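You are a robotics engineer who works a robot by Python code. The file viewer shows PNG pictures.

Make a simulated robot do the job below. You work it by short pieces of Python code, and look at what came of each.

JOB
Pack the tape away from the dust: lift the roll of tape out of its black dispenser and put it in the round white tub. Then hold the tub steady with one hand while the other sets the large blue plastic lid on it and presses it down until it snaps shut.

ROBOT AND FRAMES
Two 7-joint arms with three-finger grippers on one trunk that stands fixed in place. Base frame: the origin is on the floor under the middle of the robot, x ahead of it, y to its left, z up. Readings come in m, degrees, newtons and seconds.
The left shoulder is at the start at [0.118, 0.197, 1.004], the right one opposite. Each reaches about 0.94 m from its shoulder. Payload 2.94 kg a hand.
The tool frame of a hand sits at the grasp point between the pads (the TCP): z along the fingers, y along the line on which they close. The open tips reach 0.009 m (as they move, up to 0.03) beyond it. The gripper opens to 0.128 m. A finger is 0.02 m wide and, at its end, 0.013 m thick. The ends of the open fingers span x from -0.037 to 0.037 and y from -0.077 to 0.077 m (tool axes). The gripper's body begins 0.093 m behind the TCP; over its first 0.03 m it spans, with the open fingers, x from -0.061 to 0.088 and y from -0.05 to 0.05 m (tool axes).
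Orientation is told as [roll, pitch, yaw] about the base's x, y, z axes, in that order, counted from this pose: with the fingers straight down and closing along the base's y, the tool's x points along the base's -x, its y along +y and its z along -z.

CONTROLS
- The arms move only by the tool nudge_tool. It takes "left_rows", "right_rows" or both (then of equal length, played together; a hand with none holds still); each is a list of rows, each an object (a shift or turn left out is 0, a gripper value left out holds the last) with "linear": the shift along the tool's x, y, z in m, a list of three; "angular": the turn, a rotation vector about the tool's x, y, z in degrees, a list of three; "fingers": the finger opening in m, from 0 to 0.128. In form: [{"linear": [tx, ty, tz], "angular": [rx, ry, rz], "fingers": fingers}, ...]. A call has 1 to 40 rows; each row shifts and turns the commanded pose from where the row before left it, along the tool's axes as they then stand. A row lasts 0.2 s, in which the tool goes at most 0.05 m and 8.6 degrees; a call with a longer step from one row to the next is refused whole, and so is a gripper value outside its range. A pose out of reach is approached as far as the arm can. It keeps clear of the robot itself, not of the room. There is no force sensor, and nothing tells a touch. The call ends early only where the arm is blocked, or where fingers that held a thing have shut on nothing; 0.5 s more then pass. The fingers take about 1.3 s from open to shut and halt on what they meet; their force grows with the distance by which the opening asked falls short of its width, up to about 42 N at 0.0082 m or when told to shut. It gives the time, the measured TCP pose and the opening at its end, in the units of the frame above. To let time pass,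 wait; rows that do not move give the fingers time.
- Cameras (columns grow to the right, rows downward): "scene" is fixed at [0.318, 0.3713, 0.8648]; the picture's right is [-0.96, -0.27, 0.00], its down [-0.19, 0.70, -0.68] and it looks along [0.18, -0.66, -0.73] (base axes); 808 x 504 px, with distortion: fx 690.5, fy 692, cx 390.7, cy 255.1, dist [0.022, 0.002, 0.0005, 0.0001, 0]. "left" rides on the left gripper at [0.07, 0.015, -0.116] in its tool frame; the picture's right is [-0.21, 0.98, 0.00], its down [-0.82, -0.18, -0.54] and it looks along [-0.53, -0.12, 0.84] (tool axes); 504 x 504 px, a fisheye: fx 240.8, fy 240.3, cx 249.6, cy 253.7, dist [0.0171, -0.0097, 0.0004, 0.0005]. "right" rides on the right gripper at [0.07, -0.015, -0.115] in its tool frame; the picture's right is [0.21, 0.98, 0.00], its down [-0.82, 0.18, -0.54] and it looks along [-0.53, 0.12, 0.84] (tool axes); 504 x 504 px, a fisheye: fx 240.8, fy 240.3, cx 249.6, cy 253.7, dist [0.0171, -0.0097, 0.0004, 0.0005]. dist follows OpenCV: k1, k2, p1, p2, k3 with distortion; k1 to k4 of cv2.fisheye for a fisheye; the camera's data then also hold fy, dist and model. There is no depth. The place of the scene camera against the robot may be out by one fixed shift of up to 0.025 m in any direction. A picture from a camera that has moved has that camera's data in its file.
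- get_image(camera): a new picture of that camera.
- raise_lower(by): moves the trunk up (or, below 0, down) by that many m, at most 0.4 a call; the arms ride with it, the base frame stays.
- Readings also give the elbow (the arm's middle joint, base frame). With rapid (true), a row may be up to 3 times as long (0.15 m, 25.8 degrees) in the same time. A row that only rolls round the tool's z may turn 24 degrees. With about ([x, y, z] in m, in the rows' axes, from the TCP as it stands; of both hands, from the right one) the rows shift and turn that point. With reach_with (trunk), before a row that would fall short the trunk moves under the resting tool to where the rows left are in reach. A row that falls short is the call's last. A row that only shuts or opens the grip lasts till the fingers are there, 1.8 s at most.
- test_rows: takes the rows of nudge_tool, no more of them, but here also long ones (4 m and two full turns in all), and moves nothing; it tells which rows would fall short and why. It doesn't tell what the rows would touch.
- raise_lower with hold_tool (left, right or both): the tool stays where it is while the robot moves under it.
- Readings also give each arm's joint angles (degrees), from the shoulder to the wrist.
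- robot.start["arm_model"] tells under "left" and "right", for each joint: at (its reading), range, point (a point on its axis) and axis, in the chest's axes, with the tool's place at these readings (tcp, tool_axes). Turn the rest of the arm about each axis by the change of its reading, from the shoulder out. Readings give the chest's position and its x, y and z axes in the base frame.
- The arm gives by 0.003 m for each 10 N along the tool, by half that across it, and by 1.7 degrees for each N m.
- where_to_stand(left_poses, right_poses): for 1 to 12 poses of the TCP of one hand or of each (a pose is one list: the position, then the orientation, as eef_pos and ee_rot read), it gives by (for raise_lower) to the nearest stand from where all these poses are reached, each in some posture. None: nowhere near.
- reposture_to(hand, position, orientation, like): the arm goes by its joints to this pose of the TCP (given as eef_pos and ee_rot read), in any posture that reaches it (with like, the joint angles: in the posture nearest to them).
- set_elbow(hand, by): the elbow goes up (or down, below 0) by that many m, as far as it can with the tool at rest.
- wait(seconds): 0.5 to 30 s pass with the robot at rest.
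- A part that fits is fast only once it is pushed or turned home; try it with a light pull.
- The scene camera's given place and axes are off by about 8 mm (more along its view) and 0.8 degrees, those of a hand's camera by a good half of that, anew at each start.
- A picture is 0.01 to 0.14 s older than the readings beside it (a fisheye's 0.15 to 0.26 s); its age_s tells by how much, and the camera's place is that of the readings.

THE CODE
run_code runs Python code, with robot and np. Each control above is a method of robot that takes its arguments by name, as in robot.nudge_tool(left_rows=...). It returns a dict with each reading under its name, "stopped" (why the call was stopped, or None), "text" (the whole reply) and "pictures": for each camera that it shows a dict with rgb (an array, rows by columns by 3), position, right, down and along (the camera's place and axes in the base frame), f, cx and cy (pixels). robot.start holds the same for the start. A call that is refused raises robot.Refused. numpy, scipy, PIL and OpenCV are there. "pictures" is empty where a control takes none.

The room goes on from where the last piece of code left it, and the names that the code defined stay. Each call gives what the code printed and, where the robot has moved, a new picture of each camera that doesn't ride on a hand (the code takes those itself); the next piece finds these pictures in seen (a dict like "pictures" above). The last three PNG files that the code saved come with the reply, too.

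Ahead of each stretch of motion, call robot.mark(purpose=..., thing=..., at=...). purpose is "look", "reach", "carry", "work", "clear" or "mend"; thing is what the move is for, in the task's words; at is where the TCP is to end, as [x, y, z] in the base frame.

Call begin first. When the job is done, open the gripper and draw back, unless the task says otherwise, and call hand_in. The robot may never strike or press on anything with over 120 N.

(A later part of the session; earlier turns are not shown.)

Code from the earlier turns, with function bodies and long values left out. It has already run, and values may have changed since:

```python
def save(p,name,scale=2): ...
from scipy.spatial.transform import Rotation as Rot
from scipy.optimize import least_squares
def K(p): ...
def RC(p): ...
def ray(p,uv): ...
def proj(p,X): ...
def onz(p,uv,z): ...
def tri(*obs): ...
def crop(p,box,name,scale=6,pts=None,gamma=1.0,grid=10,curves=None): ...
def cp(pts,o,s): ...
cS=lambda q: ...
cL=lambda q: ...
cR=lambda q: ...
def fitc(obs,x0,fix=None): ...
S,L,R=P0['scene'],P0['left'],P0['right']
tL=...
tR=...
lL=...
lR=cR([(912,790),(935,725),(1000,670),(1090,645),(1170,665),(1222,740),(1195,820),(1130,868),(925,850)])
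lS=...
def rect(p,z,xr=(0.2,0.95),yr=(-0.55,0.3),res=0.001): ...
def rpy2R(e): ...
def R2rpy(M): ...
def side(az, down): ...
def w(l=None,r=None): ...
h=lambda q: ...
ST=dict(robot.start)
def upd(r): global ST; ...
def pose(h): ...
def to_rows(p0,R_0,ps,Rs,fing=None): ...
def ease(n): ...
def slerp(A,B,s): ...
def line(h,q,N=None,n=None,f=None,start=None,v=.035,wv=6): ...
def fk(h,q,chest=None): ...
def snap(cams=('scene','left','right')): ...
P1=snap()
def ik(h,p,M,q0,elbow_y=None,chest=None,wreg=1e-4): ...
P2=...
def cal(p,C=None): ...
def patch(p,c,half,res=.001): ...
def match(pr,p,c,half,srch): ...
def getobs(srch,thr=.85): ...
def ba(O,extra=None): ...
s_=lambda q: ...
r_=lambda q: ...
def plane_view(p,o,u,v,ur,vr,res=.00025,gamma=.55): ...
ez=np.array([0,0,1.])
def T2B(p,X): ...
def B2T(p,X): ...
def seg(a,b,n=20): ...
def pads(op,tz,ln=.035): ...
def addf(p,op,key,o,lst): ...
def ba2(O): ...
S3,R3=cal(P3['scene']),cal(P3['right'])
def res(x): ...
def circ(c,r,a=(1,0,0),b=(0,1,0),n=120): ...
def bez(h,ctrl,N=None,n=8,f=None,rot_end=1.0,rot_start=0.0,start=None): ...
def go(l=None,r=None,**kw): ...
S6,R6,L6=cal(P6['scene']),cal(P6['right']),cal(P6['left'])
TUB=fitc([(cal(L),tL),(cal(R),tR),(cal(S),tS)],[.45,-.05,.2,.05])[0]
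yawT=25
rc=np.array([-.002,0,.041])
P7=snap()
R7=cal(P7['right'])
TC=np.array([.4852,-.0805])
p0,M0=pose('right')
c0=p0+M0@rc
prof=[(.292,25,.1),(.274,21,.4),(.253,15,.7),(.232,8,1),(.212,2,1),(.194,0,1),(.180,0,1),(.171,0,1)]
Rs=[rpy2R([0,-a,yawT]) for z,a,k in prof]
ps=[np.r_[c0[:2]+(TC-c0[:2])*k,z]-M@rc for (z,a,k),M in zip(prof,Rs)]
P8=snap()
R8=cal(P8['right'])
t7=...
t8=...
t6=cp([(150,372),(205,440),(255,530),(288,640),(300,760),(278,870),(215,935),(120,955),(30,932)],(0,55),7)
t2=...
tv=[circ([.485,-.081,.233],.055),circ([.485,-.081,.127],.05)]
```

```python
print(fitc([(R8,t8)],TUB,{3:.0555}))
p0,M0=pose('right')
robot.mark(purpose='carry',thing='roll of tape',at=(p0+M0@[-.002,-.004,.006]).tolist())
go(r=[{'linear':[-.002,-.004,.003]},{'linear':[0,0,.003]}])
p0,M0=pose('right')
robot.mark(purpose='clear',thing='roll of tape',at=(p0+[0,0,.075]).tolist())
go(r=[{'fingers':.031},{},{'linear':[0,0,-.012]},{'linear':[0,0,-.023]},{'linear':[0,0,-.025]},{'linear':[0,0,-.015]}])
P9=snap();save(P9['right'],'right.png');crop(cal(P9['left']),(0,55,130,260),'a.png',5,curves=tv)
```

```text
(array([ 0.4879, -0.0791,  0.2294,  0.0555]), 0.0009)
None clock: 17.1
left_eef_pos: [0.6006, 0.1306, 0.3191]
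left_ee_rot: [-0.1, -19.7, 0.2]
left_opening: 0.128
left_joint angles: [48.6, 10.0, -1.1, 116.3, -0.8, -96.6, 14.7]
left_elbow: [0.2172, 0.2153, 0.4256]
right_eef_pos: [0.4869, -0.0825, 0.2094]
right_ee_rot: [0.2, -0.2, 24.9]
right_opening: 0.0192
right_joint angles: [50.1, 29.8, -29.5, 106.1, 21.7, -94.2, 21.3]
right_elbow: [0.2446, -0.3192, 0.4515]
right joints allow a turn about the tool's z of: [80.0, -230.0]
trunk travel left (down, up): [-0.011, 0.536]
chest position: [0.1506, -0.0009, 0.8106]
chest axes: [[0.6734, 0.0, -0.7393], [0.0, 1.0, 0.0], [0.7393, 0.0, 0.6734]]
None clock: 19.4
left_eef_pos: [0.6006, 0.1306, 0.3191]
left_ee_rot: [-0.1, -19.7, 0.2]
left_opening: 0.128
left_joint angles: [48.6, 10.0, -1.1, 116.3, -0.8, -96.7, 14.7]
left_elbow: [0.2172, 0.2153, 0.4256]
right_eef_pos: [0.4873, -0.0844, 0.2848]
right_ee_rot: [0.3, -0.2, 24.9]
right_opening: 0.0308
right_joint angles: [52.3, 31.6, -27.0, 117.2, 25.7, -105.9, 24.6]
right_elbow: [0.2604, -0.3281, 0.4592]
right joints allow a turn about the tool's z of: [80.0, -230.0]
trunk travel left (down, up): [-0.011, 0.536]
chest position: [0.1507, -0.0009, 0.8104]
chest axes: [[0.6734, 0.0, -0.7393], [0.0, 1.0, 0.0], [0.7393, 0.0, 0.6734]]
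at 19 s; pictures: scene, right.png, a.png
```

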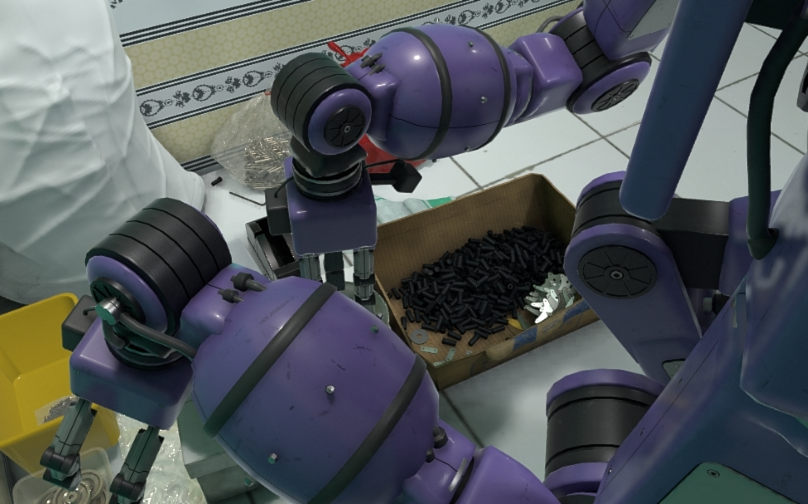

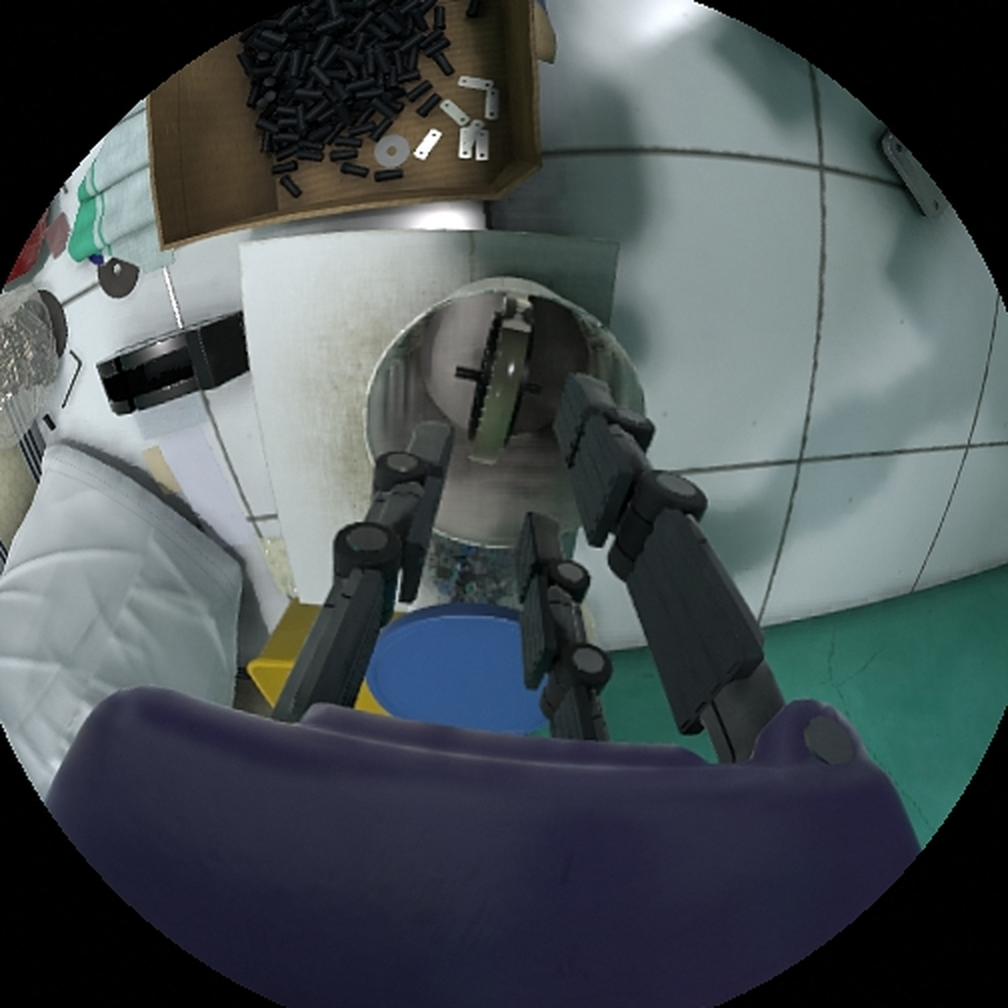

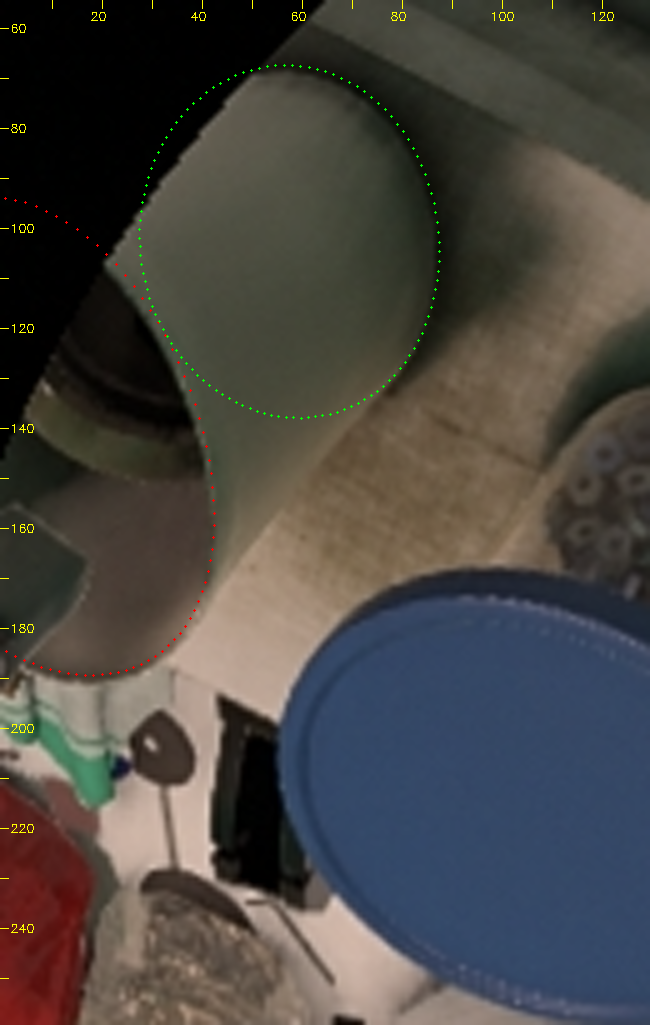

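```python
TC=np.array([.487,-.080]);LC=np.array([.606,-.007]);
def dirv(a):return np.array([np.cos(np.radians(a)),np.sin(np.radians(a)),0])
def plan(azH,dn,yawL,n=16):
    MH=side(azH,dn)@Rot.from_euler('z',2.8,degrees=True).as_matrix();d=dirv(azH)
    H=np.r_[TC,.169]-d*.003;p0=pose('right')[0]
    rr=bez('right',[p0-d*.07,H-d*.10+[0,0,.02],H],MH,n=n,f=.128,rot_end=.75)
    ML=rpy2R([0,0,yawL]);pre=np.r_[LC,.295]
    lr=[{}]*(n-8)+line('left',pre,ML,n=8)
    l2=to_rows(pre,ML,[np.r_[LC,.243],np.r_[LC,.275],np.r_[TC,.275],np.r_[TC,.235],np.r_[TC,.225],np.r_[TC,.215]],[ML]*6,[None,.116,None,None,None,None])
    return rr,lr,l2,H,MH
for azH in (30,40,55):
    for yawL in (-15,0,15,30):
        rr,lr,l2,H,MH=plan(azH,15,yawL)
        print(azH,yawL,robot.test_rows(right_rows=rr+[{'fingers':.105}]+[{}]*5,left_rows=lr+l2)['text'])
```

```text
30 -15 left hand would fall short: row 11, 12, 13, 14, 15, 16, 17, 18, 19, 20, 21, 22 (row 11: the arm would meet the robot's body; short by 0.017 m and 3.0 degrees; no clear posture reaches the last pose from here; it does with the tool turned by [-29.0, 8.0, 0.0] degrees about the base axes; with reach_with the robot looks for a place from which the rows are in reach)
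30 0 left hand would fall short: row 11, 12, 13, 14, 15, 16, 17, 18, 19, 20, 21, 22 (row 11: the arm would meet the robot's body; short by 0.017 m and 2.0 degrees; no clear posture reaches the last pose from here; with reach_with the robot looks for a place from which the rows are in reach)
30 15 left hand would fall short: row 11, 12, 13, 14, 15, 16, 17, 18, 19, 20, 21, 22 (row 11: the arm would meet the robot's body; short by 0.018 m and 3.0 degrees; no clear posture reaches the last pose from here; it does with the tool turned by [-29.0, -8.0, 0.0] degrees about the base axes; with reach_with the robot looks for a place from which the rows are in reach)
30 30 left hand would fall short: row 11, 12, 13, 14, 15, 16, 17, 18, 19, 20, 21, 22 (row 11: the arm would meet the robot's body; short by 0.018 m and 5.0 degrees; no clear posture reaches the last pose from here; it does with the tool turned by [-26.0, -15.0, 0.0] degrees about the base axes; with reach_with the robot looks for a place from which the rows are in reach)
40 -15 left hand would fall short: row 11, 12, 13, 14, 15, 16, 17, 18, 19, 20, 21, 22 (row 11: the arm would meet the robot's body; short by 0.017 m and 3.0 degrees; no clear posture reaches the last pose from here; it does with the tool turned by [-29.0, 8.0, 0.0] degrees about the base axes; with reach_with the robot looks for a place from which the rows are in reach)
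40 0 left hand would fall short: row 11, 12, 13, 14, 15, 16, 17, 18, 19, 20, 21, 22 (row 11: the arm would meet the robot's body; short by 0.017 m and 2.0 degrees; no clear posture reaches the last pose from here; with reach_with the robot looks for a place from which the rows are in reach)
40 15 left hand would fall short: row 11, 12, 13, 14, 15, 16, 17, 18, 19, 20, 21, 22 (row 11: the arm would meet the robot's body; short by 0.018 m and 3.0 degrees; no clear posture reaches the last pose from here; it does with the tool turned by [-29.0, -8.0, 0.0] degrees about the base axes; with reach_with the robot looks for a place from which the rows are in reach)
40 30 left hand would fall short: row 11, 12, 13, 14, 15, 16, 17, 18, 19, 20, 21, 22 (row 11: the arm would meet the robot's body; short by 0.018 m and 5.0 degrees; no clear posture reaches the last pose from here; it does with the tool turned by [-26.0, -15.0, 0.0] degrees about the base axes; with reach_with the robot looks for a place from which the rows are in reach)
55 -15 left hand would fall short: row 11, 12, 13, 14, 15, 16, 17, 18, 19, 20, 21, 22 (row 11: the arm would meet the robot's body; short by 0.017 m and 3.0 degrees; no clear posture reaches the last pose from here; it does with the tool turned by [-29.0, 8.0, 0.0] degrees about the base axes; with reach_with the robot looks for a place from which the rows are in reach)
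55 0 left hand would fall short: row 11, 12, 13, 14, 15, 16, 17, 18, 19, 20, 21, 22 (row 11: the arm would meet the robot's body; short by 0.017 m and 2.0 degrees; no clear posture reaches the last pose from here; with reach_with the robot looks for a place from which the rows are in reach)
55 15 left hand would fall short: row 11, 12, 13, 14, 15, 16, 17, 18, 19, 20, 21, 22 (row 11: the arm would meet the robot's body; short by 0.018 m and 3.0 degrees; no clear posture reaches the last pose from here; it does with the tool turned by [-29.0, -8.0, 0.0] degrees about the base axes; with reach_with the robot looks for a place from which the rows are in reach)
55 30 left hand would fall short: row 11, 12, 13, 14, 15, 16, 17, 18, 19, 20, 21, 22 (row 11: the arm would meet the robot's body; short by 0.018 m and 5.0 degrees; no clear posture reaches the last pose from here; it does with the tool turned by [-26.0, -15.0, 0.0] degrees about the base axes; with reach_with the robot looks for a place from which the rows are in reach)
at 19 s; pictures: scene
```

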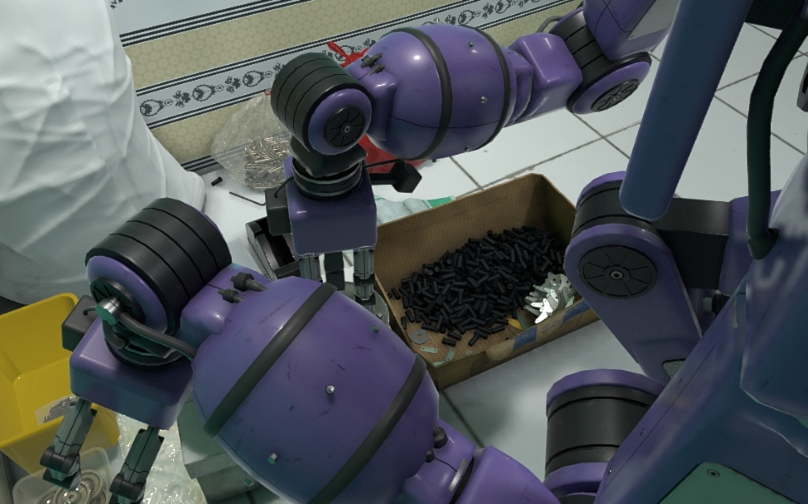

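```python
for q_,e in [([.60,.13,.319],[0,0,0]),([.60,.13,.29],[0,0,0]),([.60,.13,.25],[0,0,0]),([.60,.05,.319],[0,-20,0]),([.68,.13,.29],[0,-10,0]),([.70,.0,.29],[0,0,0]),([.62,.06,.27],[0,-10,0]),([.606,-.007,.28],[0,0,0]),([.606,-.007,.28],[0,0,-45])]:
    print(q_,e,robot.test_rows(left_rows=line('left',q_,rpy2R(e),n=10))['text'][:230])
ql=np.array(ST['left_joint angles'])
for P_ in ([*LC,.295],[*LC,.243],[*TC,.27],[*TC,.225]):
    for ey in (.15,.2,.25,.3):
        print(np.round(P_,3),ey,ik('left',np.array(P_),rpy2R([0,0,0]),ql,ey))
for azH in (30,40,55):
    rr,lr,l2,H,MH=plan(azH,15,0)
    for ey in (-.3,-.38):
        q=ik('right',H,MH,ST['right_joint angles'],ey);print(azH,q,fk('right',q[0])[2][5].round(3))
```

```text
[0.6, 0.13, 0.319] [0, 0, 0] every row is in reach
[0.6, 0.13, 0.29] [0, 0, 0] left hand would fall short: row 5, 6, 7 (row 5: the arm would meet the robot's body; short by 0.004 m and 2.0 degrees; the last pose is in reach with the trunk moved by 0.2 m; with reach_with the robot looks for a place from which
[0.6, 0.13, 0.25] [0, 0, 0] left hand would fall short: row 5, 6, 7, 8, 9, 10 (row 5: the arm would meet the robot's body; short by 0.006 m and 2.0 degrees; the last pose is in reach with the trunk moved by 0.15 m; with reach_with the robot looks for a place
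[0.6, 0.05, 0.319] [0, -20, 0] every row is in reach
[0.68, 0.13, 0.29] [0, -10, 0] left hand would fall short: row 4, 5, 6, 7, 8, 9, 10 (row 4: the arm would meet the robot's body; short by 0.01 m and 1.0 degrees; the last pose is in reach with the trunk moved by 0.1 m; with reach_with the robot looks for a plac
[0.7, 0.0, 0.29] [0, 0, 0] left hand would fall short: row 2, 3, 4, 5, 6, 7, 8, 9, 10 (row 2: the arm would meet the robot's body; short by 0.004 m and 1.0 degrees; another posture of the arm reaches the last pose; with reach_with the robot looks for a plac
[0.62, 0.06, 0.27] [0, -10, 0] left hand would fall short: row 5, 6, 7, 8, 9, 10 (row 5: the arm would meet the robot's body; short by 0.008 m and 1.0 degrees; the last pose is in reach with the trunk moved by 0.2 m; with reach_with the robot looks for a place 
[0.606, -0.007, 0.28] [0, 0, 0] left hand would fall short: row 3, 4, 5, 6, 7, 8, 9, 10 (row 3: the arm would meet the robot's body; short by 0.004 m and 1.0 degrees; the last pose is in reach with the trunk moved by 0.15 m; with reach_with the robot looks for a
[0.606, -0.007, 0.28] [0, 0, -45] left hand would fall short: row 3, 4, 5, 6, 7, 8, 9, 10 (row 3: the arm would meet the robot's body; short by 0.003 m and 1.0 degrees; another posture of the arm reaches the last pose; with reach_with the robot looks for a place f
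[ 0.606 -0.007  0.295] 0.15 (array([  66.9,    5.4,  -11.8,   92.2,    4. , -109.3,   29. ]), np.float64(0.0), array([0.319, 0.15 , 0.452]))
[ 0.606 -0.007  0.295] 0.2 (array([  69.7,   15.3,  -22.1,   92.4,   17.5, -107.2,   40.5]), np.float64(0.0), array([0.349, 0.2  , 0.462]))
[ 0.606 -0.007  0.295] 0.25 (array([  75.4,   26.2,  -35.4,   92.7,   32.4, -101.6,   53. ]), np.float64(0.0), array([0.391, 0.25 , 0.491]))
[ 0.606 -0.007  0.295] 0.3 (array([ 94.1,  41.8, -66.6,  93.4,  56.1, -83. ,  71.8]), np.float64(0.0), array([0.478, 0.3  , 0.591]))
[ 0.606 -0.007  0.243] 0.15 (array([  65.4,    5. ,  -11.7,   85.1,    3.1, -100.9,   28.1]), np.float64(0.0), array([0.309, 0.15 , 0.448]))
[ 0.606 -0.007  0.243] 0.2 (array([ 68.4,  15. , -23.6,  85.3,  16.5, -99. ,  39.4]), np.float64(0.0), array([0.341, 0.2  , 0.458]))
[ 0.606 -0.007  0.243] 0.25 (array([ 74.9,  26.2, -39.3,  85.7,  32.1, -93.2,  52.4]), np.float64(0.0), array([0.387, 0.25 , 0.489]))
[ 0.606 -0.007  0.243] 0.3 (array([ 93.6,  39.6, -71.7,  86.4,  55.1, -75.8,  70.6]), np.float64(0.0001), array([0.475, 0.288, 0.581]))
[ 0.487 -0.08   0.27 ] 0.15 (array([  57.1,    3.9,  -29.3,  100.4,    2.6, -108.2,   44.6]), np.float64(0.0), array([0.252, 0.15 , 0.433]))
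[ 0.487 -0.08   0.27 ] 0.2 (array([  64.3,   14.7,  -40.4,  100.8,   17.5, -105.8,   59.2]), np.float64(0.0), array([0.309, 0.2  , 0.445]))
[ 0.487 -0.08   0.27 ] 0.25 (array([ 81.4,  29.1, -63. , 101.5,  39.5, -93.9,  81.2]), np.float64(0.0), array([0.416, 0.25 , 0.509]))
[ 0.487 -0.08   0.27 ] 0.3 (array([ 88.8,  32.4, -72.2, 101.8,  45.8, -87.8,  87.8]), np.float64(0.0004), array([0.452, 0.255, 0.542]))
[ 0.487 -0.08   0.225] 0.15 (array([  55.7,    3.4,  -28.8,   94. ,    1.3, -100.8,   43.3]), np.float64(0.0), array([0.242, 0.15 , 0.431]))
[ 0.487 -0.08   0.225] 0.2 (array([ 62.9,  14.4, -41.2,  94.4,  15.9, -98.7,  57.7]), np.float64(0.0), array([0.3  , 0.2  , 0.442]))
[ 0.487 -0.08   0.225] 0.25 (array([ 85.2,  30. , -72.1,  95.2,  41.9, -83.8,  84.1]), np.float64(0.0), array([0.432, 0.248, 0.522]))
[ 0.487 -0.08   0.225] 0.3 (array([ 85.3,  30.2, -72.4,  95.3,  42.1, -83.6,  84.3]), np.float64(0.0005), array([0.433, 0.248, 0.523]))
30 (array([ 23.1,  19.6, -17.4,  81.5,  -4.7,  22.4,  12.4]), np.float64(0.0), array([ 0.058, -0.3  ,  0.458])) [ 0.286 -0.197  0.231]
30 (array([ 33.2,  37.1, -45.1,  82. ,  58. ,  33. , -30.7]), np.float64(0.0), array([ 0.141, -0.38 ,  0.474])) [ 0.285 -0.196  0.23 ]
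40 (array([ 24.2,  19.2, -11. ,  79.9, -38.2,  29.4,  41.6]), np.float64(0.0), array([ 0.067, -0.3  ,  0.455])) [ 0.309 -0.23   0.231]
40 (array([ 31.3,  36.3, -36.2,  80.3,  22.8,  26.5,  -1.5]), np.float64(0.0), array([ 0.131, -0.38 ,  0.475])) [ 0.309 -0.23   0.231]
55 (array([ 28.6,  19.4,  -3.5,  75.5, -61.8,  46.2,  58.6]), np.float64(0.0), array([ 0.096, -0.3  ,  0.447])) [ 0.353 -0.271  0.23 ]
55 (array([ 33.2,  36.2, -28.6,  75.8, -21.4,  33.5,  36.6]), np.float64(0.0), array([ 0.146, -0.38 ,  0.473])) [ 0.353 -0.271  0.23 ]
at 19 s; pictures: scene
```

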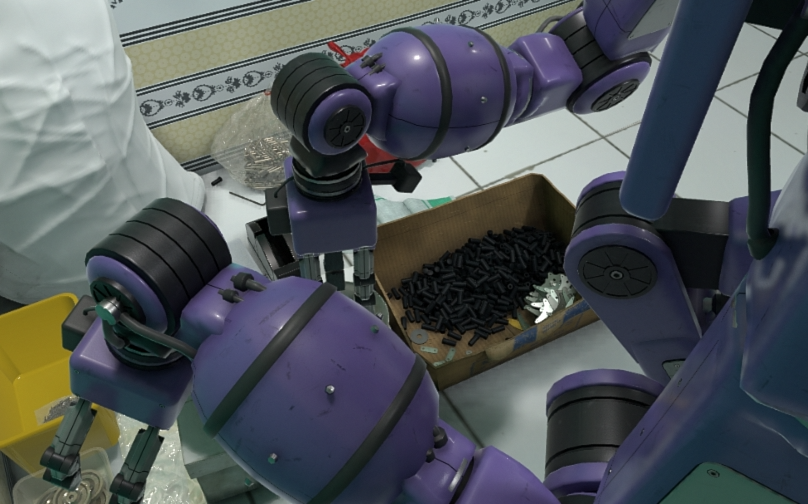

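```python
azH=46
rr,lr,l2,H,MH=plan(azH,15,0,n=15)
# clearance of the fingers to the tub along the path
p,M=pose('right');op=.031
for i,rw in enumerate(rr):
    p=p+M@rw['linear'];M=M@Rot.from_rotvec(rw['angular'],degrees=True).as_matrix()
    op=min(.128,.031+max(0,(i+1)*.2-.5)*.098)
    F=p+pads(op,.03-.021*(op/.128)**2,.06)@M.T
    rad=np.linalg.norm(F[:,:2]-TC,axis=1)-.0555;dz=F[:,2]-.231
    print(i,p.round(3),round(op,3),np.linalg.norm(rw['angular']).round(1),np.where(dz>0,np.hypot(np.maximum(rad,0),dz),rad).min().round(4),F[:,2].min().round(3))
print(robot.test_rows(right_rows=rr)['text'])
```

```text
0 [ 0.482 -0.09   0.284] 0.031 6.8 0.0209 0.252
1 [ 0.475 -0.097  0.283] 0.031 6.8 0.016 0.247
2 [ 0.468 -0.104  0.279] 0.041 6.8 0.0106 0.242
3 [ 0.46  -0.113  0.273] 0.06 6.8 0.0088 0.236
4 [ 0.452 -0.12   0.263] 0.08 6.8 0.0094 0.228
5 [ 0.446 -0.126  0.251] 0.1 6.8 0.0174 0.218
6 [ 0.442 -0.129  0.236] 0.119 6.8 0.0175 0.206
7 [ 0.442 -0.129  0.22 ] 0.128 6.8 0.0165 0.191
8 [ 0.445 -0.125  0.205] 0.128 6.8 0.0122 0.174
9 [ 0.451 -0.118  0.193] 0.128 6.8 0.0104 0.16
10 [ 0.458 -0.11   0.184] 0.128 6.8 0.0097 0.149
11 [ 0.466 -0.102  0.178] 0.128 1.7 0.0076 0.143
12 [ 0.473 -0.094  0.173] 0.128 0.0 0.0066 0.138
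13 [ 0.48  -0.087  0.171] 0.128 0.0 0.0066 0.136
14 [ 0.485 -0.082  0.169] 0.128 0.0 0.0066 0.134
every row is in reach
at 19 s; pictures: scene
```

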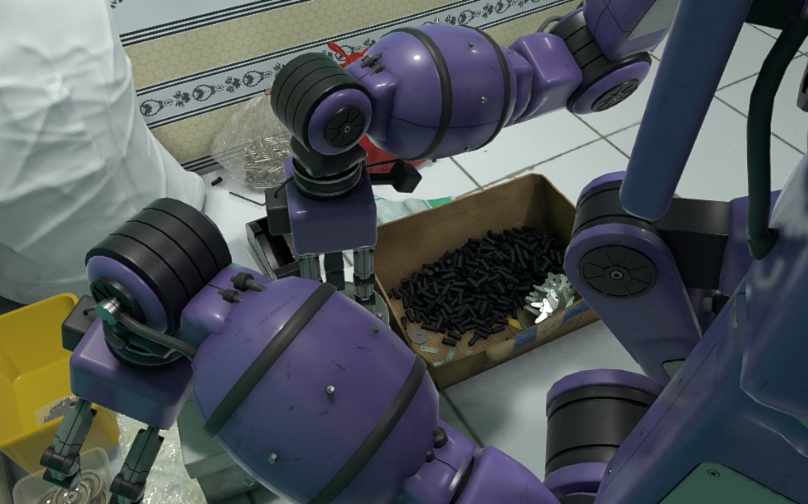

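```python
d=dirv(azH);p0=pose('right')[0];H1=H-d*.02+[0,0,.006]
robot.mark(purpose='reach',thing='round white tub',at=H.tolist())
go(r=bez('right',[p0-d*.08+[0,0,.018],H-d*.125+[0,0,.025],H1],MH,n=14,f=.128,rot_end=.79))
P10=snap();save(P10['right'],'right.png')
tv=[circ([*TC,.231],.0555),circ([*TC,.125],.05)]
crop(cal(P10['right']),(90,130,420,460),'a.png',4,curves=tv,gamma=.7);crop(cal(P10['left']),(0,30,160,260),'b.png',5,curves=tv,gamma=.7)
```

```text
None clock: 22.7
left_eef_pos: [0.6006, 0.1306, 0.3191]
left_ee_rot: [-0.1, -19.7, 0.2]
left_opening: 0.128
left_joint angles: [48.6, 10.0, -1.1, 116.3, -0.8, -96.7, 14.7]
left_elbow: [0.2172, 0.2153, 0.4256]
right_eef_pos: [0.4701, -0.0947, 0.1742]
right_ee_rot: [10.8, -74.8, 35.1]
right_opening: 0.1279
right_joint angles: [32.5, 42.3, -40.4, 81.2, 19.4, 29.2, 4.4]
right_elbow: [0.1479, -0.4078, 0.4929]
right joints allow a turn about the tool's z of: [200.0, -230.0]
trunk travel left (down, up): [-0.011, 0.536]
chest position: [0.1506, -0.0009, 0.8104]
chest axes: [[0.6734, 0.0, -0.7393], [0.0, 1.0, 0.0], [0.7393, 0.0, 0.6734]]
at 23 s; pictures: scene, right.png, a.png, b.png
```

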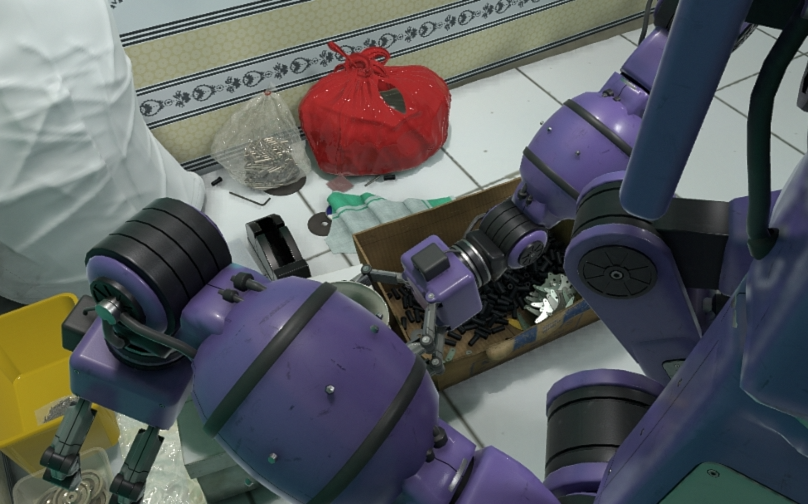

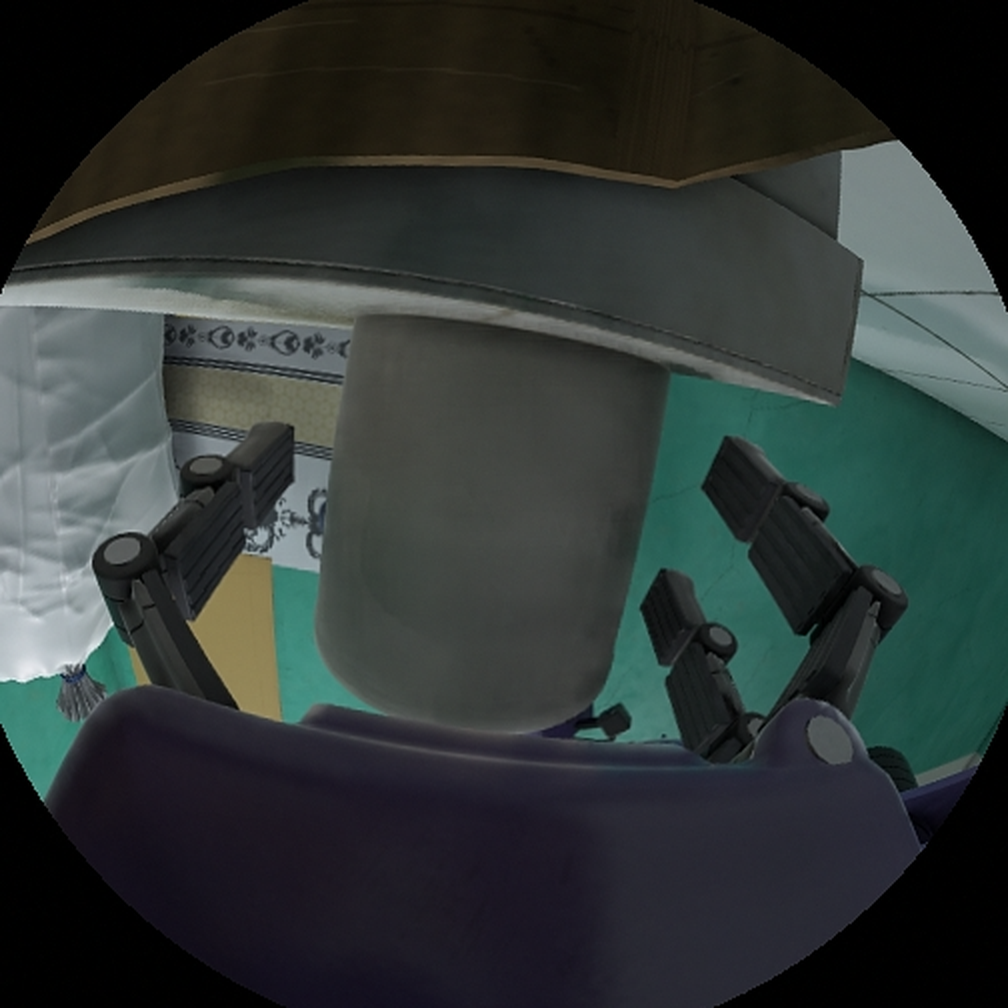

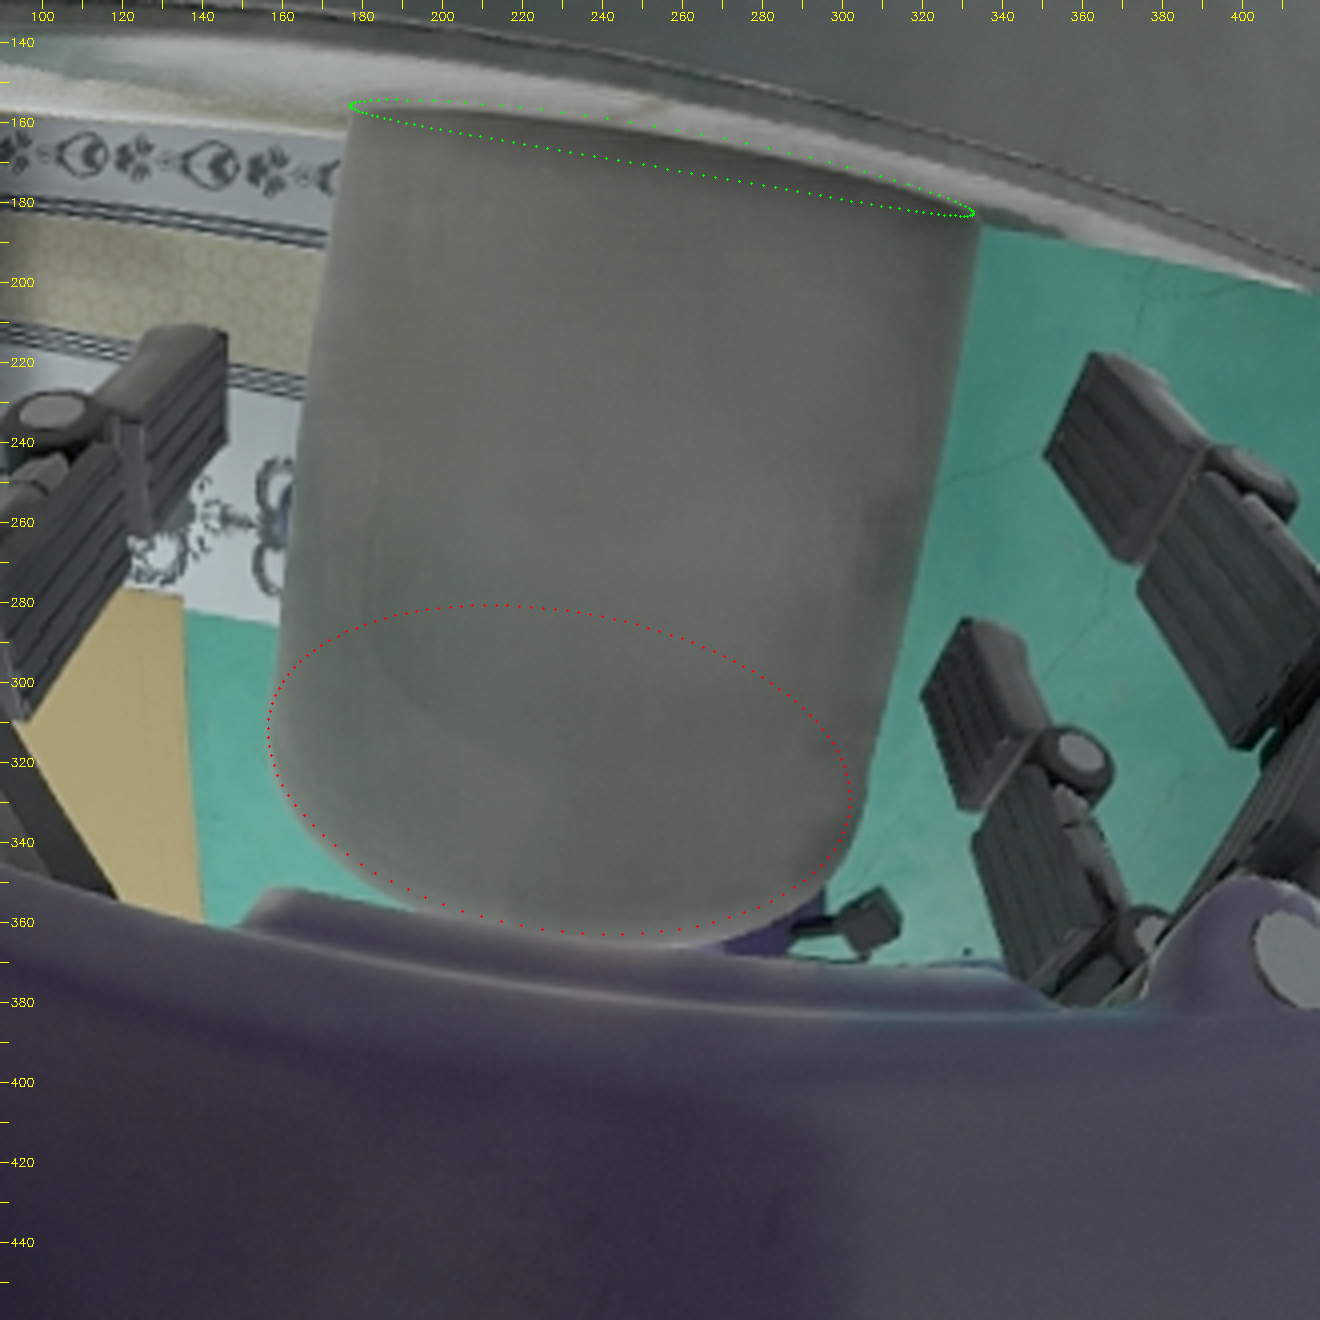

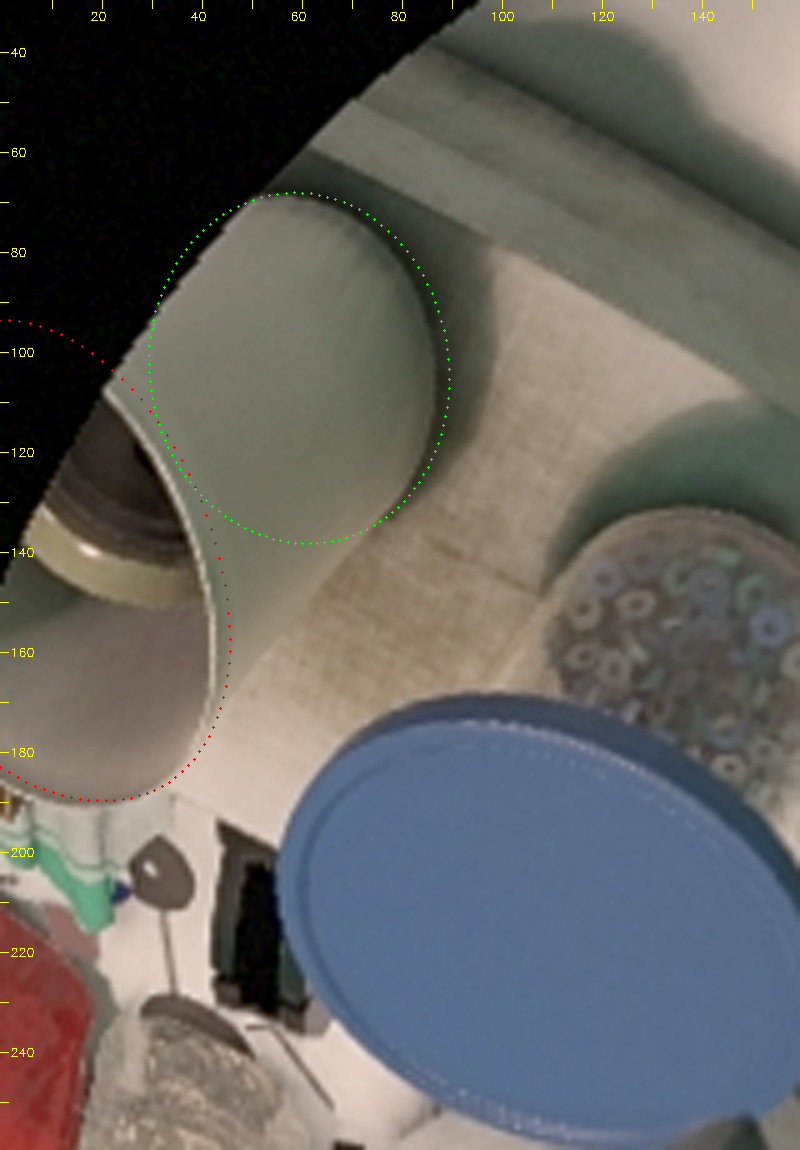

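```python
R10=cal(P10['right']);R9=cal(P9['right']);print(R10['position'],(np.r_[TC,0]-R10['position'])@d)
bx,e=tri((R10,h((677,185))),(R9,h((498,197))),(R8,h((484,193))),(R7,h((526,79))));print('box corner',bx,e,(np.r_[TC,0]-bx)@d)
b2,e=tri((R9,h((164,248))),(R8,h((89,269))),(R7,h((199,141))));print('box far',b2,e)
print('slab',tri((R10,h((862,261))),(R9,h((619,241))),(R8,h((642,251))),(R7,h((646,131)))))
# box rim straight ahead of the camera
for uv in [(400,160),(480,160),(530,163)]:
    dd=ray(R10,h(uv))[0];n_=np.cross(b2-bx,ez);t=(bx-R10['position'])@n_/(dd@n_);X_=R10['position']+t*dd;print(X_.round(3),B2T(R10,X_).round(3))
sl=cp([(349,125),(328,235),(304,400),(291,520),(279,625),(274,670)],(90,130),4);sr=cp([(979,245),(962,360),(942,480),(917,585),(890,690),(868,770)],(90,130),4)
def res(x):
    o=[]
    for uv in np.vstack([sl,sr]):
        dd=ray(R10,uv)[0];t=(x[:2]-R10['position'][:2])@dd[:2]/(dd[:2]@dd[:2]);X_=R10['position']+t*dd
        o.append(np.linalg.norm(X_[:2]-x[:2])-(x[2]+x[3]*(X_[2]-.17)))
    return o+[(x[:2]-TC)@d[:2]]
s=least_squares(res,[*TC,.052,.05]);print(s.x,np.degrees(s.x[3]),s.fun.round(4))
print(B2T(R10,[*s.x[:2],.17]))
```

```text
[ 0.38377207 -0.20002683  0.13442322] 0.15804822468467955
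box corner [ 0.41101186 -0.14262617  0.10495882] [0.0011, 0.0007, 0.0031, 0.0025] 0.09783529694836308
box far [ 0.54828701 -0.31193963  0.1184913 ] [0.0012, 0.0014, 0.0007]
slab (array([ 0.38595422, -0.06573772,  0.08566142]), [0.0022, 0.0039, 0.002, 0.0027])
[ 0.432 -0.169  0.111] [[ 0.08  -0.028 -0.061]]
[ 0.426 -0.162  0.11 ] [[ 0.082 -0.019 -0.059]]
[ 0.423 -0.157  0.109] [[ 0.083 -0.013 -0.058]]
[ 0.486045   -0.07908483  0.05292653  0.04951101] 2.836772018056669 [ 0.      0.0001 -0.0001 -0.0003  0.      0.0003 -0.0003  0.      0.0005
  0.0002 -0.0001 -0.0003 -0.    ]
[[-0.00172144 -0.00064569  0.02263485]]
at 23 s; pictures: none, as the robot has not moved
```

```python
for yawL in (-30,0,20,45):
    ML=rpy2R([0,0,yawL])
    for P_ in ([*LC,.295],[*LC,.243],[*TC,.27],[*TC,.232],[*TC,.218]):
        print(yawL,np.round(P_,3),robot.test_rows(left_rows=line('left',P_,ML,n=1))['text'][28:200].replace('; with reach_with the robot looks',''))
for y in (-.07,-.1):
    dd=ray(S3,(617,275))[0];print(S3['position']+dd*(y-S3['position'][1])/dd[1])
```

```text
-30 [ 0.606 -0.007  0.295] row 1 (row 1: the arm would meet the robot's body; short by 0.108 m and 28.0 degrees; another posture of the arm reaches the last pose for 
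-30 [ 0.606 -0.007  0.243] row 1 (row 1: the arm would meet the robot's body; short by 0.115 m and 27.0 degrees; another posture of the arm reaches the last pose for 
-30 [ 0.487 -0.08   0.27 ] row 1 (row 1: the arm would meet the robot's body; short by 0.095 m and 14.0 degrees; no clear posture reaches the last pose from here; it does with the tool turned by [-4.
-30 [ 0.487 -0.08   0.232] row 1 (row 1: the arm would meet the robot's body; short by 0.089 m and 13.0 degrees; no clear posture reaches the last pose from here; it does with the tool turned by [-4.
-30 [ 0.487 -0.08   0.218] row 1 (row 1: the arm would meet the robot's body; short by 0.081 m and 11.0 degrees; no clear posture reaches the last pose from here; it does with the tool turned by [-4.
0 [ 0.606 -0.007  0.295] row 1 (row 1: the arm would meet the robot's body; short by 0.109 m and 15.0 degrees; the last pose is in reach with the trunk moved by 0.15 m; with reach_with the robot lo
0 [ 0.606 -0.007  0.243] row 1 (row 1: the arm would meet the robot's body; short by 0.116 m and 15.0 degrees; the last pose is in reach with the trunk moved by 0.15 m; with reach_with the robot lo
0 [ 0.487 -0.08   0.27 ] row 1 (row 1: the arm would meet the robot's body; short by 0.109 m and 9.0 degrees; the last pose is in reach with the trunk moved by 0.15 m; with reach_with the robot loo
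0 [ 0.487 -0.08   0.232] row 1 (row 1: the arm would meet the robot's body; short by 0.097 m and 8.0 degrees; the last pose is in reach with the trunk moved by 0.15 m; with reach_with the robot loo
0 [ 0.487 -0.08   0.218] row 1 (row 1: the arm would meet the robot's body; short by 0.094 m and 8.0 degrees; the last pose is in reach with the trunk moved by 0.1 m; with reach_with the robot look
20 [ 0.606 -0.007  0.295] row 1 (row 1: the arm would meet the robot's body; short by 0.114 m and 23.0 degrees; another posture of the arm reaches the last pose for 
20 [ 0.606 -0.007  0.243] row 1 (row 1: the arm would meet the robot's body; short by 0.118 m and 21.0 degrees; another posture of the arm reaches the last pose for 
20 [ 0.487 -0.08   0.27 ] row 1 (row 1: the arm would meet the robot's body; short by 0.114 m and 13.0 degrees; the last pose is in reach with the trunk moved by 0.05 m; with reach_with the robot lo
20 [ 0.487 -0.08   0.232] row 1 (row 1: the arm would meet the robot's body; short by 0.105 m and 11.0 degrees; another posture of the arm reaches the last pose for 
20 [ 0.487 -0.08   0.218] row 1 (row 1: the arm would meet the robot's body; short by 0.096 m and 10.0 degrees; another posture of the arm reaches the last pose for 
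45 [ 0.606 -0.007  0.295] row 1 (row 1: the arm would meet the robot's body; short by 0.113 m and 40.0 degrees; another posture of the arm reaches the last pose for 
45 [ 0.606 -0.007  0.243] row 1 (row 1: the arm would meet the robot's body; short by 0.119 m and 37.0 degrees; another posture of the arm reaches the last pose for 
45 [ 0.487 -0.08   0.27 ] row 1 (row 1: the arm would meet the robot's body; short by 0.12 m and 24.0 degrees; another posture of the arm reaches the last pose for a
45 [ 0.487 -0.08   0.232] row 1 (row 1: the arm would meet the robot's body; short by 0.11 m and 21.0 degrees; the last pose is in reach with the trunk moved by 0.05 m; with reach_with the robot loo
45 [ 0.487 -0.08   0.218] row 1 (row 1: the arm would meet the robot's body; short by 0.103 m and 19.0 degrees; another posture of the arm reaches the last pose for 
[ 0.21002297 -0.07        0.40392318]
[ 0.20395391 -0.1         0.37185103]
at 23 s; pictures: scene
```

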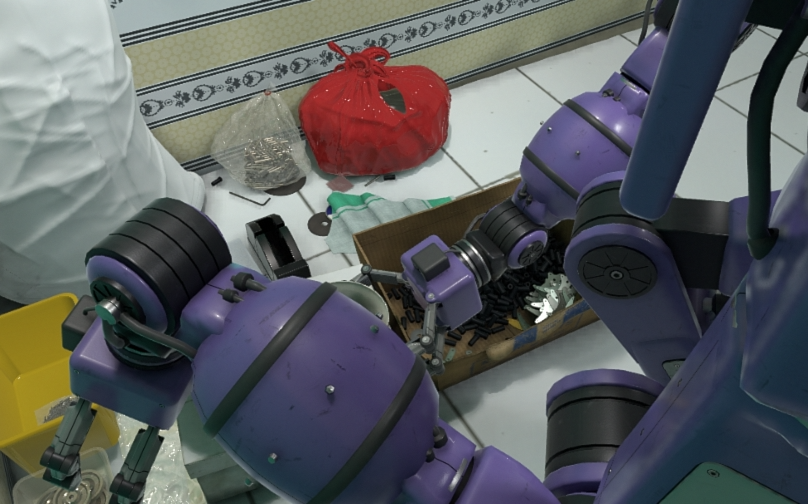

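```python
ML=rpy2R([0,0,20]);pre=np.r_[LC,.315]
for ey in (.26,.28):
    q,e,el=ik('left',pre,ML,ql,ey);print(q,e,el)
    for s_k in (.1,.25,.5,.75,.9):
        P_,M_,pts=fk('left',ql+(q-ql)*s_k);F=P_+pads(.128,.009)@M_.T;print(s_k,P_.round(3),F[:,2].min().round(3),pts[3].round(3))
L10=cal(P10['left'])
lt=cp([(280,870),(300,805),(355,752),(470,724),(600,745),(720,810),(790,880),(330,1000),(430,1090),(560,1137),(680,1143)],(0,30),5)
print(fitc([(L10,lt),(cal(L),lL),(cal(R),lR),(cal(S),lS)],[.6,0,.24,.06]))
```

```text
[  77.7   28.7  -37.6   95.1   36.3 -102.7   76.3] 0.0 [0.406 0.26  0.504]
0.1 [0.608 0.099 0.322] 0.298 [0.235 0.22  0.428]
0.25 [0.615 0.058 0.326] 0.299 [0.266 0.227 0.434]
0.5 [0.615 0.009 0.326] 0.301 [0.316 0.238 0.451]
0.75 [ 0.61  -0.012  0.322] 0.303 [0.363 0.249 0.474]
0.9 [ 0.607 -0.012  0.317] 0.304 [0.389 0.255 0.491]
[ 82.2  34.  -45.6  95.3  43.6 -97.9  82.1] 0.0 [0.43  0.28  0.529]
0.1 [0.612 0.093 0.326] 0.301 [0.239 0.222 0.429]
0.25 [0.62  0.044 0.332] 0.304 [0.275 0.232 0.437]
0.5 [ 0.618 -0.01   0.334] 0.307 [0.332 0.248 0.459]
0.75 [ 0.61  -0.026  0.326] 0.305 [0.385 0.264 0.49 ]
0.9 [ 0.607 -0.018  0.319] 0.305 [0.413 0.274 0.513]
(array([ 0.6071, -0.0079,  0.2474,  0.0585]), 0.0018)
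at 23 s; pictures: none, as the robot has not moved
```

```python
ML=rpy2R([0,0,20]);pre=np.r_[LC,.30]
q,e,el=ik('left',pre,ML,ql,.275);print(q,el)
robot.mark(purpose='reach',thing='large blue plastic lid',at=pre.tolist())
r=upd(robot.reposture_to(hand='left',position=pre.tolist(),orientation=[0,0,20],like=q.tolist()));print(r['text'])
P11=snap();save(P11['left'],'left.png')
```

```text
[ 80.6  32.5 -44.6  93.5  41.3 -97.   80.3] [0.421 0.275 0.52 ]
Traceback (most recent call last):
  File "code35", line 5, in <module>
    r=upd(robot.reposture_to(hand='left',position=pre.tolist(),orientation=[0,0,20],like=q.tolist()));print(r['text'])
          ~~~~~~~~~~~~~~~~~~^^^^^^^^^^^^^^^^^^^^^^^^^^^^^^^^^^^^^^^^^^^^^^^^^^^^^^^^^^^^^^^^^^^^^^^^
Refused: it found no way there; nothing moved
at 23 s; pictures: scene
```

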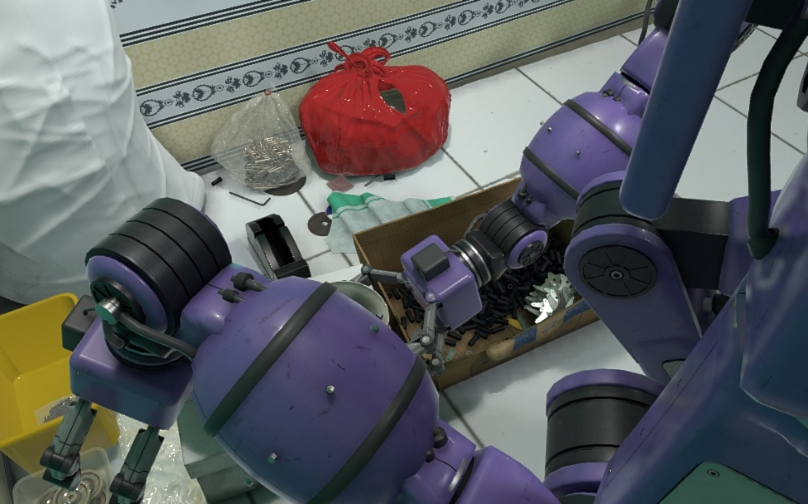

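```python
print([ik('left',*pose('left'),ql,ey)[2] for ey in (.28,.34,.38)])
r=upd(robot.set_elbow(hand='left',by=.08));print(r['text'])
def lpath(ML):
    pre=np.r_[LC,.295]
    return line('left',pre,ML,n=7)+to_rows(pre,ML,[np.r_[LC,.243],np.r_[LC,.275],np.r_[TC,.275],np.r_[TC,.235],np.r_[TC,.225],np.r_[TC,.215]],[ML]*6,[None,.116,None,None,None,None])
for yawL in (-30,-15,0,20,45):print(yawL,robot.test_rows(left_rows=lpath(rpy2R([0,0,yawL])))['text'][:200])
```

```text
[array([0.237, 0.28 , 0.437]), array([0.268, 0.34 , 0.464]), array([0.298, 0.38 , 0.495])]
clock: 23.9
left_eef_pos: [0.6002, 0.132, 0.3184]
left_ee_rot: [0.1, -20.3, 0.0]
left_opening: 0.128
left_joint angles: [51.9, 32.7, -17.8, 116.8, 14.7, -93.3, 39.1]
left_elbow: [0.2629, 0.3363, 0.4611]
left hand out of reach, approached as far as the arm can: row 1
right_eef_pos: [0.47, -0.095, 0.1741]
right_ee_rot: [10.7, -74.6, 35.1]
right_opening: 0.1279
right_joint angles: [32.4, 42.4, -40.3, 81.4, 19.4, 29.0, 4.4]
right_elbow: [0.1502, -0.4091, 0.491]
trunk travel left (down, up): [-0.011, 0.536]
chest position: [0.1527, 0.0006, 0.8105]
chest axes: [[0.6734, 0.0, -0.7393], [0.0, 1.0, 0.0], [0.7393, 0.0, 0.6734]]
-30 left hand would fall short: row 2, 3, 4, 5, 6, 7, 8, 9, 10, 11, 12, 13 (row 2: the arm would meet the robot's body; short by 0.007 m and 2.0 degrees; the last pose is in reach with the trunk moved by 
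-15 left hand would fall short: row 2, 3, 4, 5, 6, 7, 8, 9, 10, 11, 12, 13 (row 2: the arm would meet the robot's body; short by 0.007 m and 1.0 degrees; the last pose is in reach with the trunk moved by 
0 left hand would fall short: row 2, 3, 4, 5, 6, 7, 8, 9, 10, 11, 12, 13 (row 2: the arm would meet the robot's body; short by 0.007 m and 1.0 degrees; the last pose is in reach with the trunk moved by 
20 left hand would fall short: row 2, 3, 4, 5, 6, 7, 8, 9, 10, 11, 12, 13 (row 2: the arm would meet the robot's body; short by 0.007 m and 2.0 degrees; another posture of the arm reaches the last pose; 
45 left hand would fall short: row 2, 3, 4, 5, 6, 7, 8, 9, 10, 11, 12, 13 (row 2: the arm would meet the robot's body; short by 0.007 m and 3.0 degrees; another posture of the arm reaches the last pose;
at 24 s; pictures: scene
```

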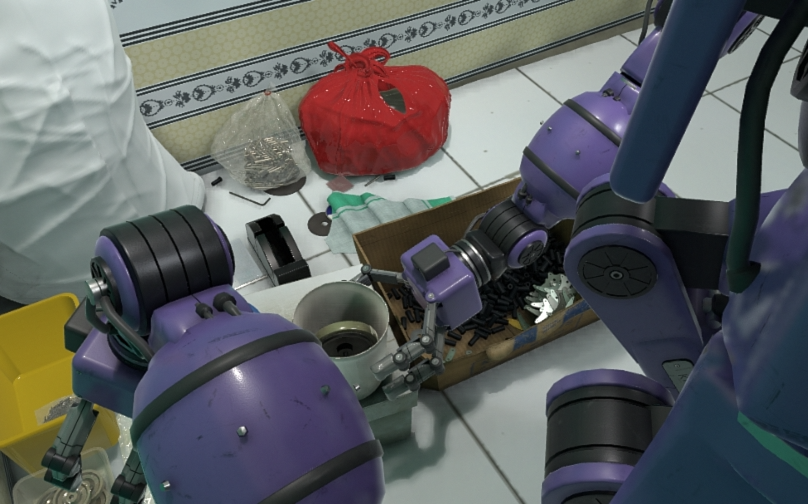

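```python
import re
ql=np.array(ST['left_joint angles']);pl,Ml=pose('left')
def probe(q_,M_,n=40):
    t=robot.test_rows(left_rows=to_rows(pl,Ml,[pl+(np.array(q_)-pl)*k/n for k in range(1,n+1)],[slerp(Ml,M_,k/n) for k in range(1,n+1)]))['text']
    if 'every' in t:return 'ok',ik('left',np.array(q_),M_,ql,wreg=1e-3)[0]
    rows=[int(x) for x in re.search(r'row ([\d, ]+)\(',t).group(1).replace(',',' ').split()];k=rows[0]/n
    return (rows[0],rows[-1],len(rows)),re.search(r': ([^:;]*);',t).group(1),ik('left',pl+(np.array(q_)-pl)*k,slerp(Ml,M_,k),ql,wreg=1e-3)[0]
for dv in ([.1,0,0],[-.1,0,0],[0,.1,0],[0,-.1,0],[0,0,.1],[0,0,-.1],[-.1,-.2,0],[0,-.14,-.05]):
    print(dv,probe(pl+dv,Ml))
for e in ([0,0,0],[0,-40,0],[-20,-20,0],[20,-20,0],[0,-20,-40],[0,-20,40]):
    print(e,probe(pl,rpy2R(e)))
P11=snap();save(P11['scene'],'scene.png');save(P11['right'],'right.png')
```

```text
[0.1, 0, 0] ((16, 37, 4), "the arm would meet the robot's body", array([ 56.6,  32.3, -17.1, 110.4,  16.3, -91.7,  37.3]))
[-0.1, 0, 0] ('ok', array([ 39. ,  33.4, -21.4, 130.6,   8.2, -94.2,  43.4]))
[0, 0.1, 0] ('ok', array([ 44.1,  40.8,  -7. , 117.1,  24.1, -86.6,  32.1]))
[0, -0.1, 0] ((40, 40, 1), "the arm would meet the robot's body", array([ 58.8,  22.8, -27. , 111.7,   6. , -97.3,  44.4]))
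[0, 0, 0.1] ((30, 30, 1), "the arm would meet the robot's body", array([  56.3,   33.6,  -14.7,  124.9,   18.9, -105.4,   40.1]))
[0, 0, -0.1] ('ok', array([ 49.1,  30.2, -21.5, 102.6,  10.2, -77.1,  38.6]))
[-0.1, -0.2, 0] ((35, 40, 6), "the arm would meet the robot's body", array([  54.6,   14.9,  -38.4,  116.3,   -5.6, -102.6,   51.5]))
[0, -0.14, -0.05] ((27, 40, 14), "the arm would meet the robot's body", array([ 56.9,  23. , -27.3, 107.8,   5.1, -91.6,  44.1]))
[0, 0, 0] ('ok', array([  62.1,   30.3,  -14.3,  104.5,   28.7, -109.4,   35.5]))
[0, -40, 0] ('ok', array([ 41.3,  32.8, -21.8, 121.3,  -5.2, -72.8,  44.7]))
[-20, -20, 0] ('ok', array([ 45.3,  34.3,  -6.1, 114.8,  37.3, -78.6,  26. ]))
[20, -20, 0] ('ok', array([  59.5,   28.6,  -29.3,  110.6,   -3. , -108.3,   45.3]))
[0, -20, -40] ('ok', array([ 52.6,  44.5, -18.7, 114.6,  37.5, -81.2,   3.4]))
[0, -20, 40] ('ok', array([  55.1,   19.1,  -15.1,  111.5,   -4.3, -106.6,   67.6]))
at 24 s; pictures: scene, scene.png, right.png
```

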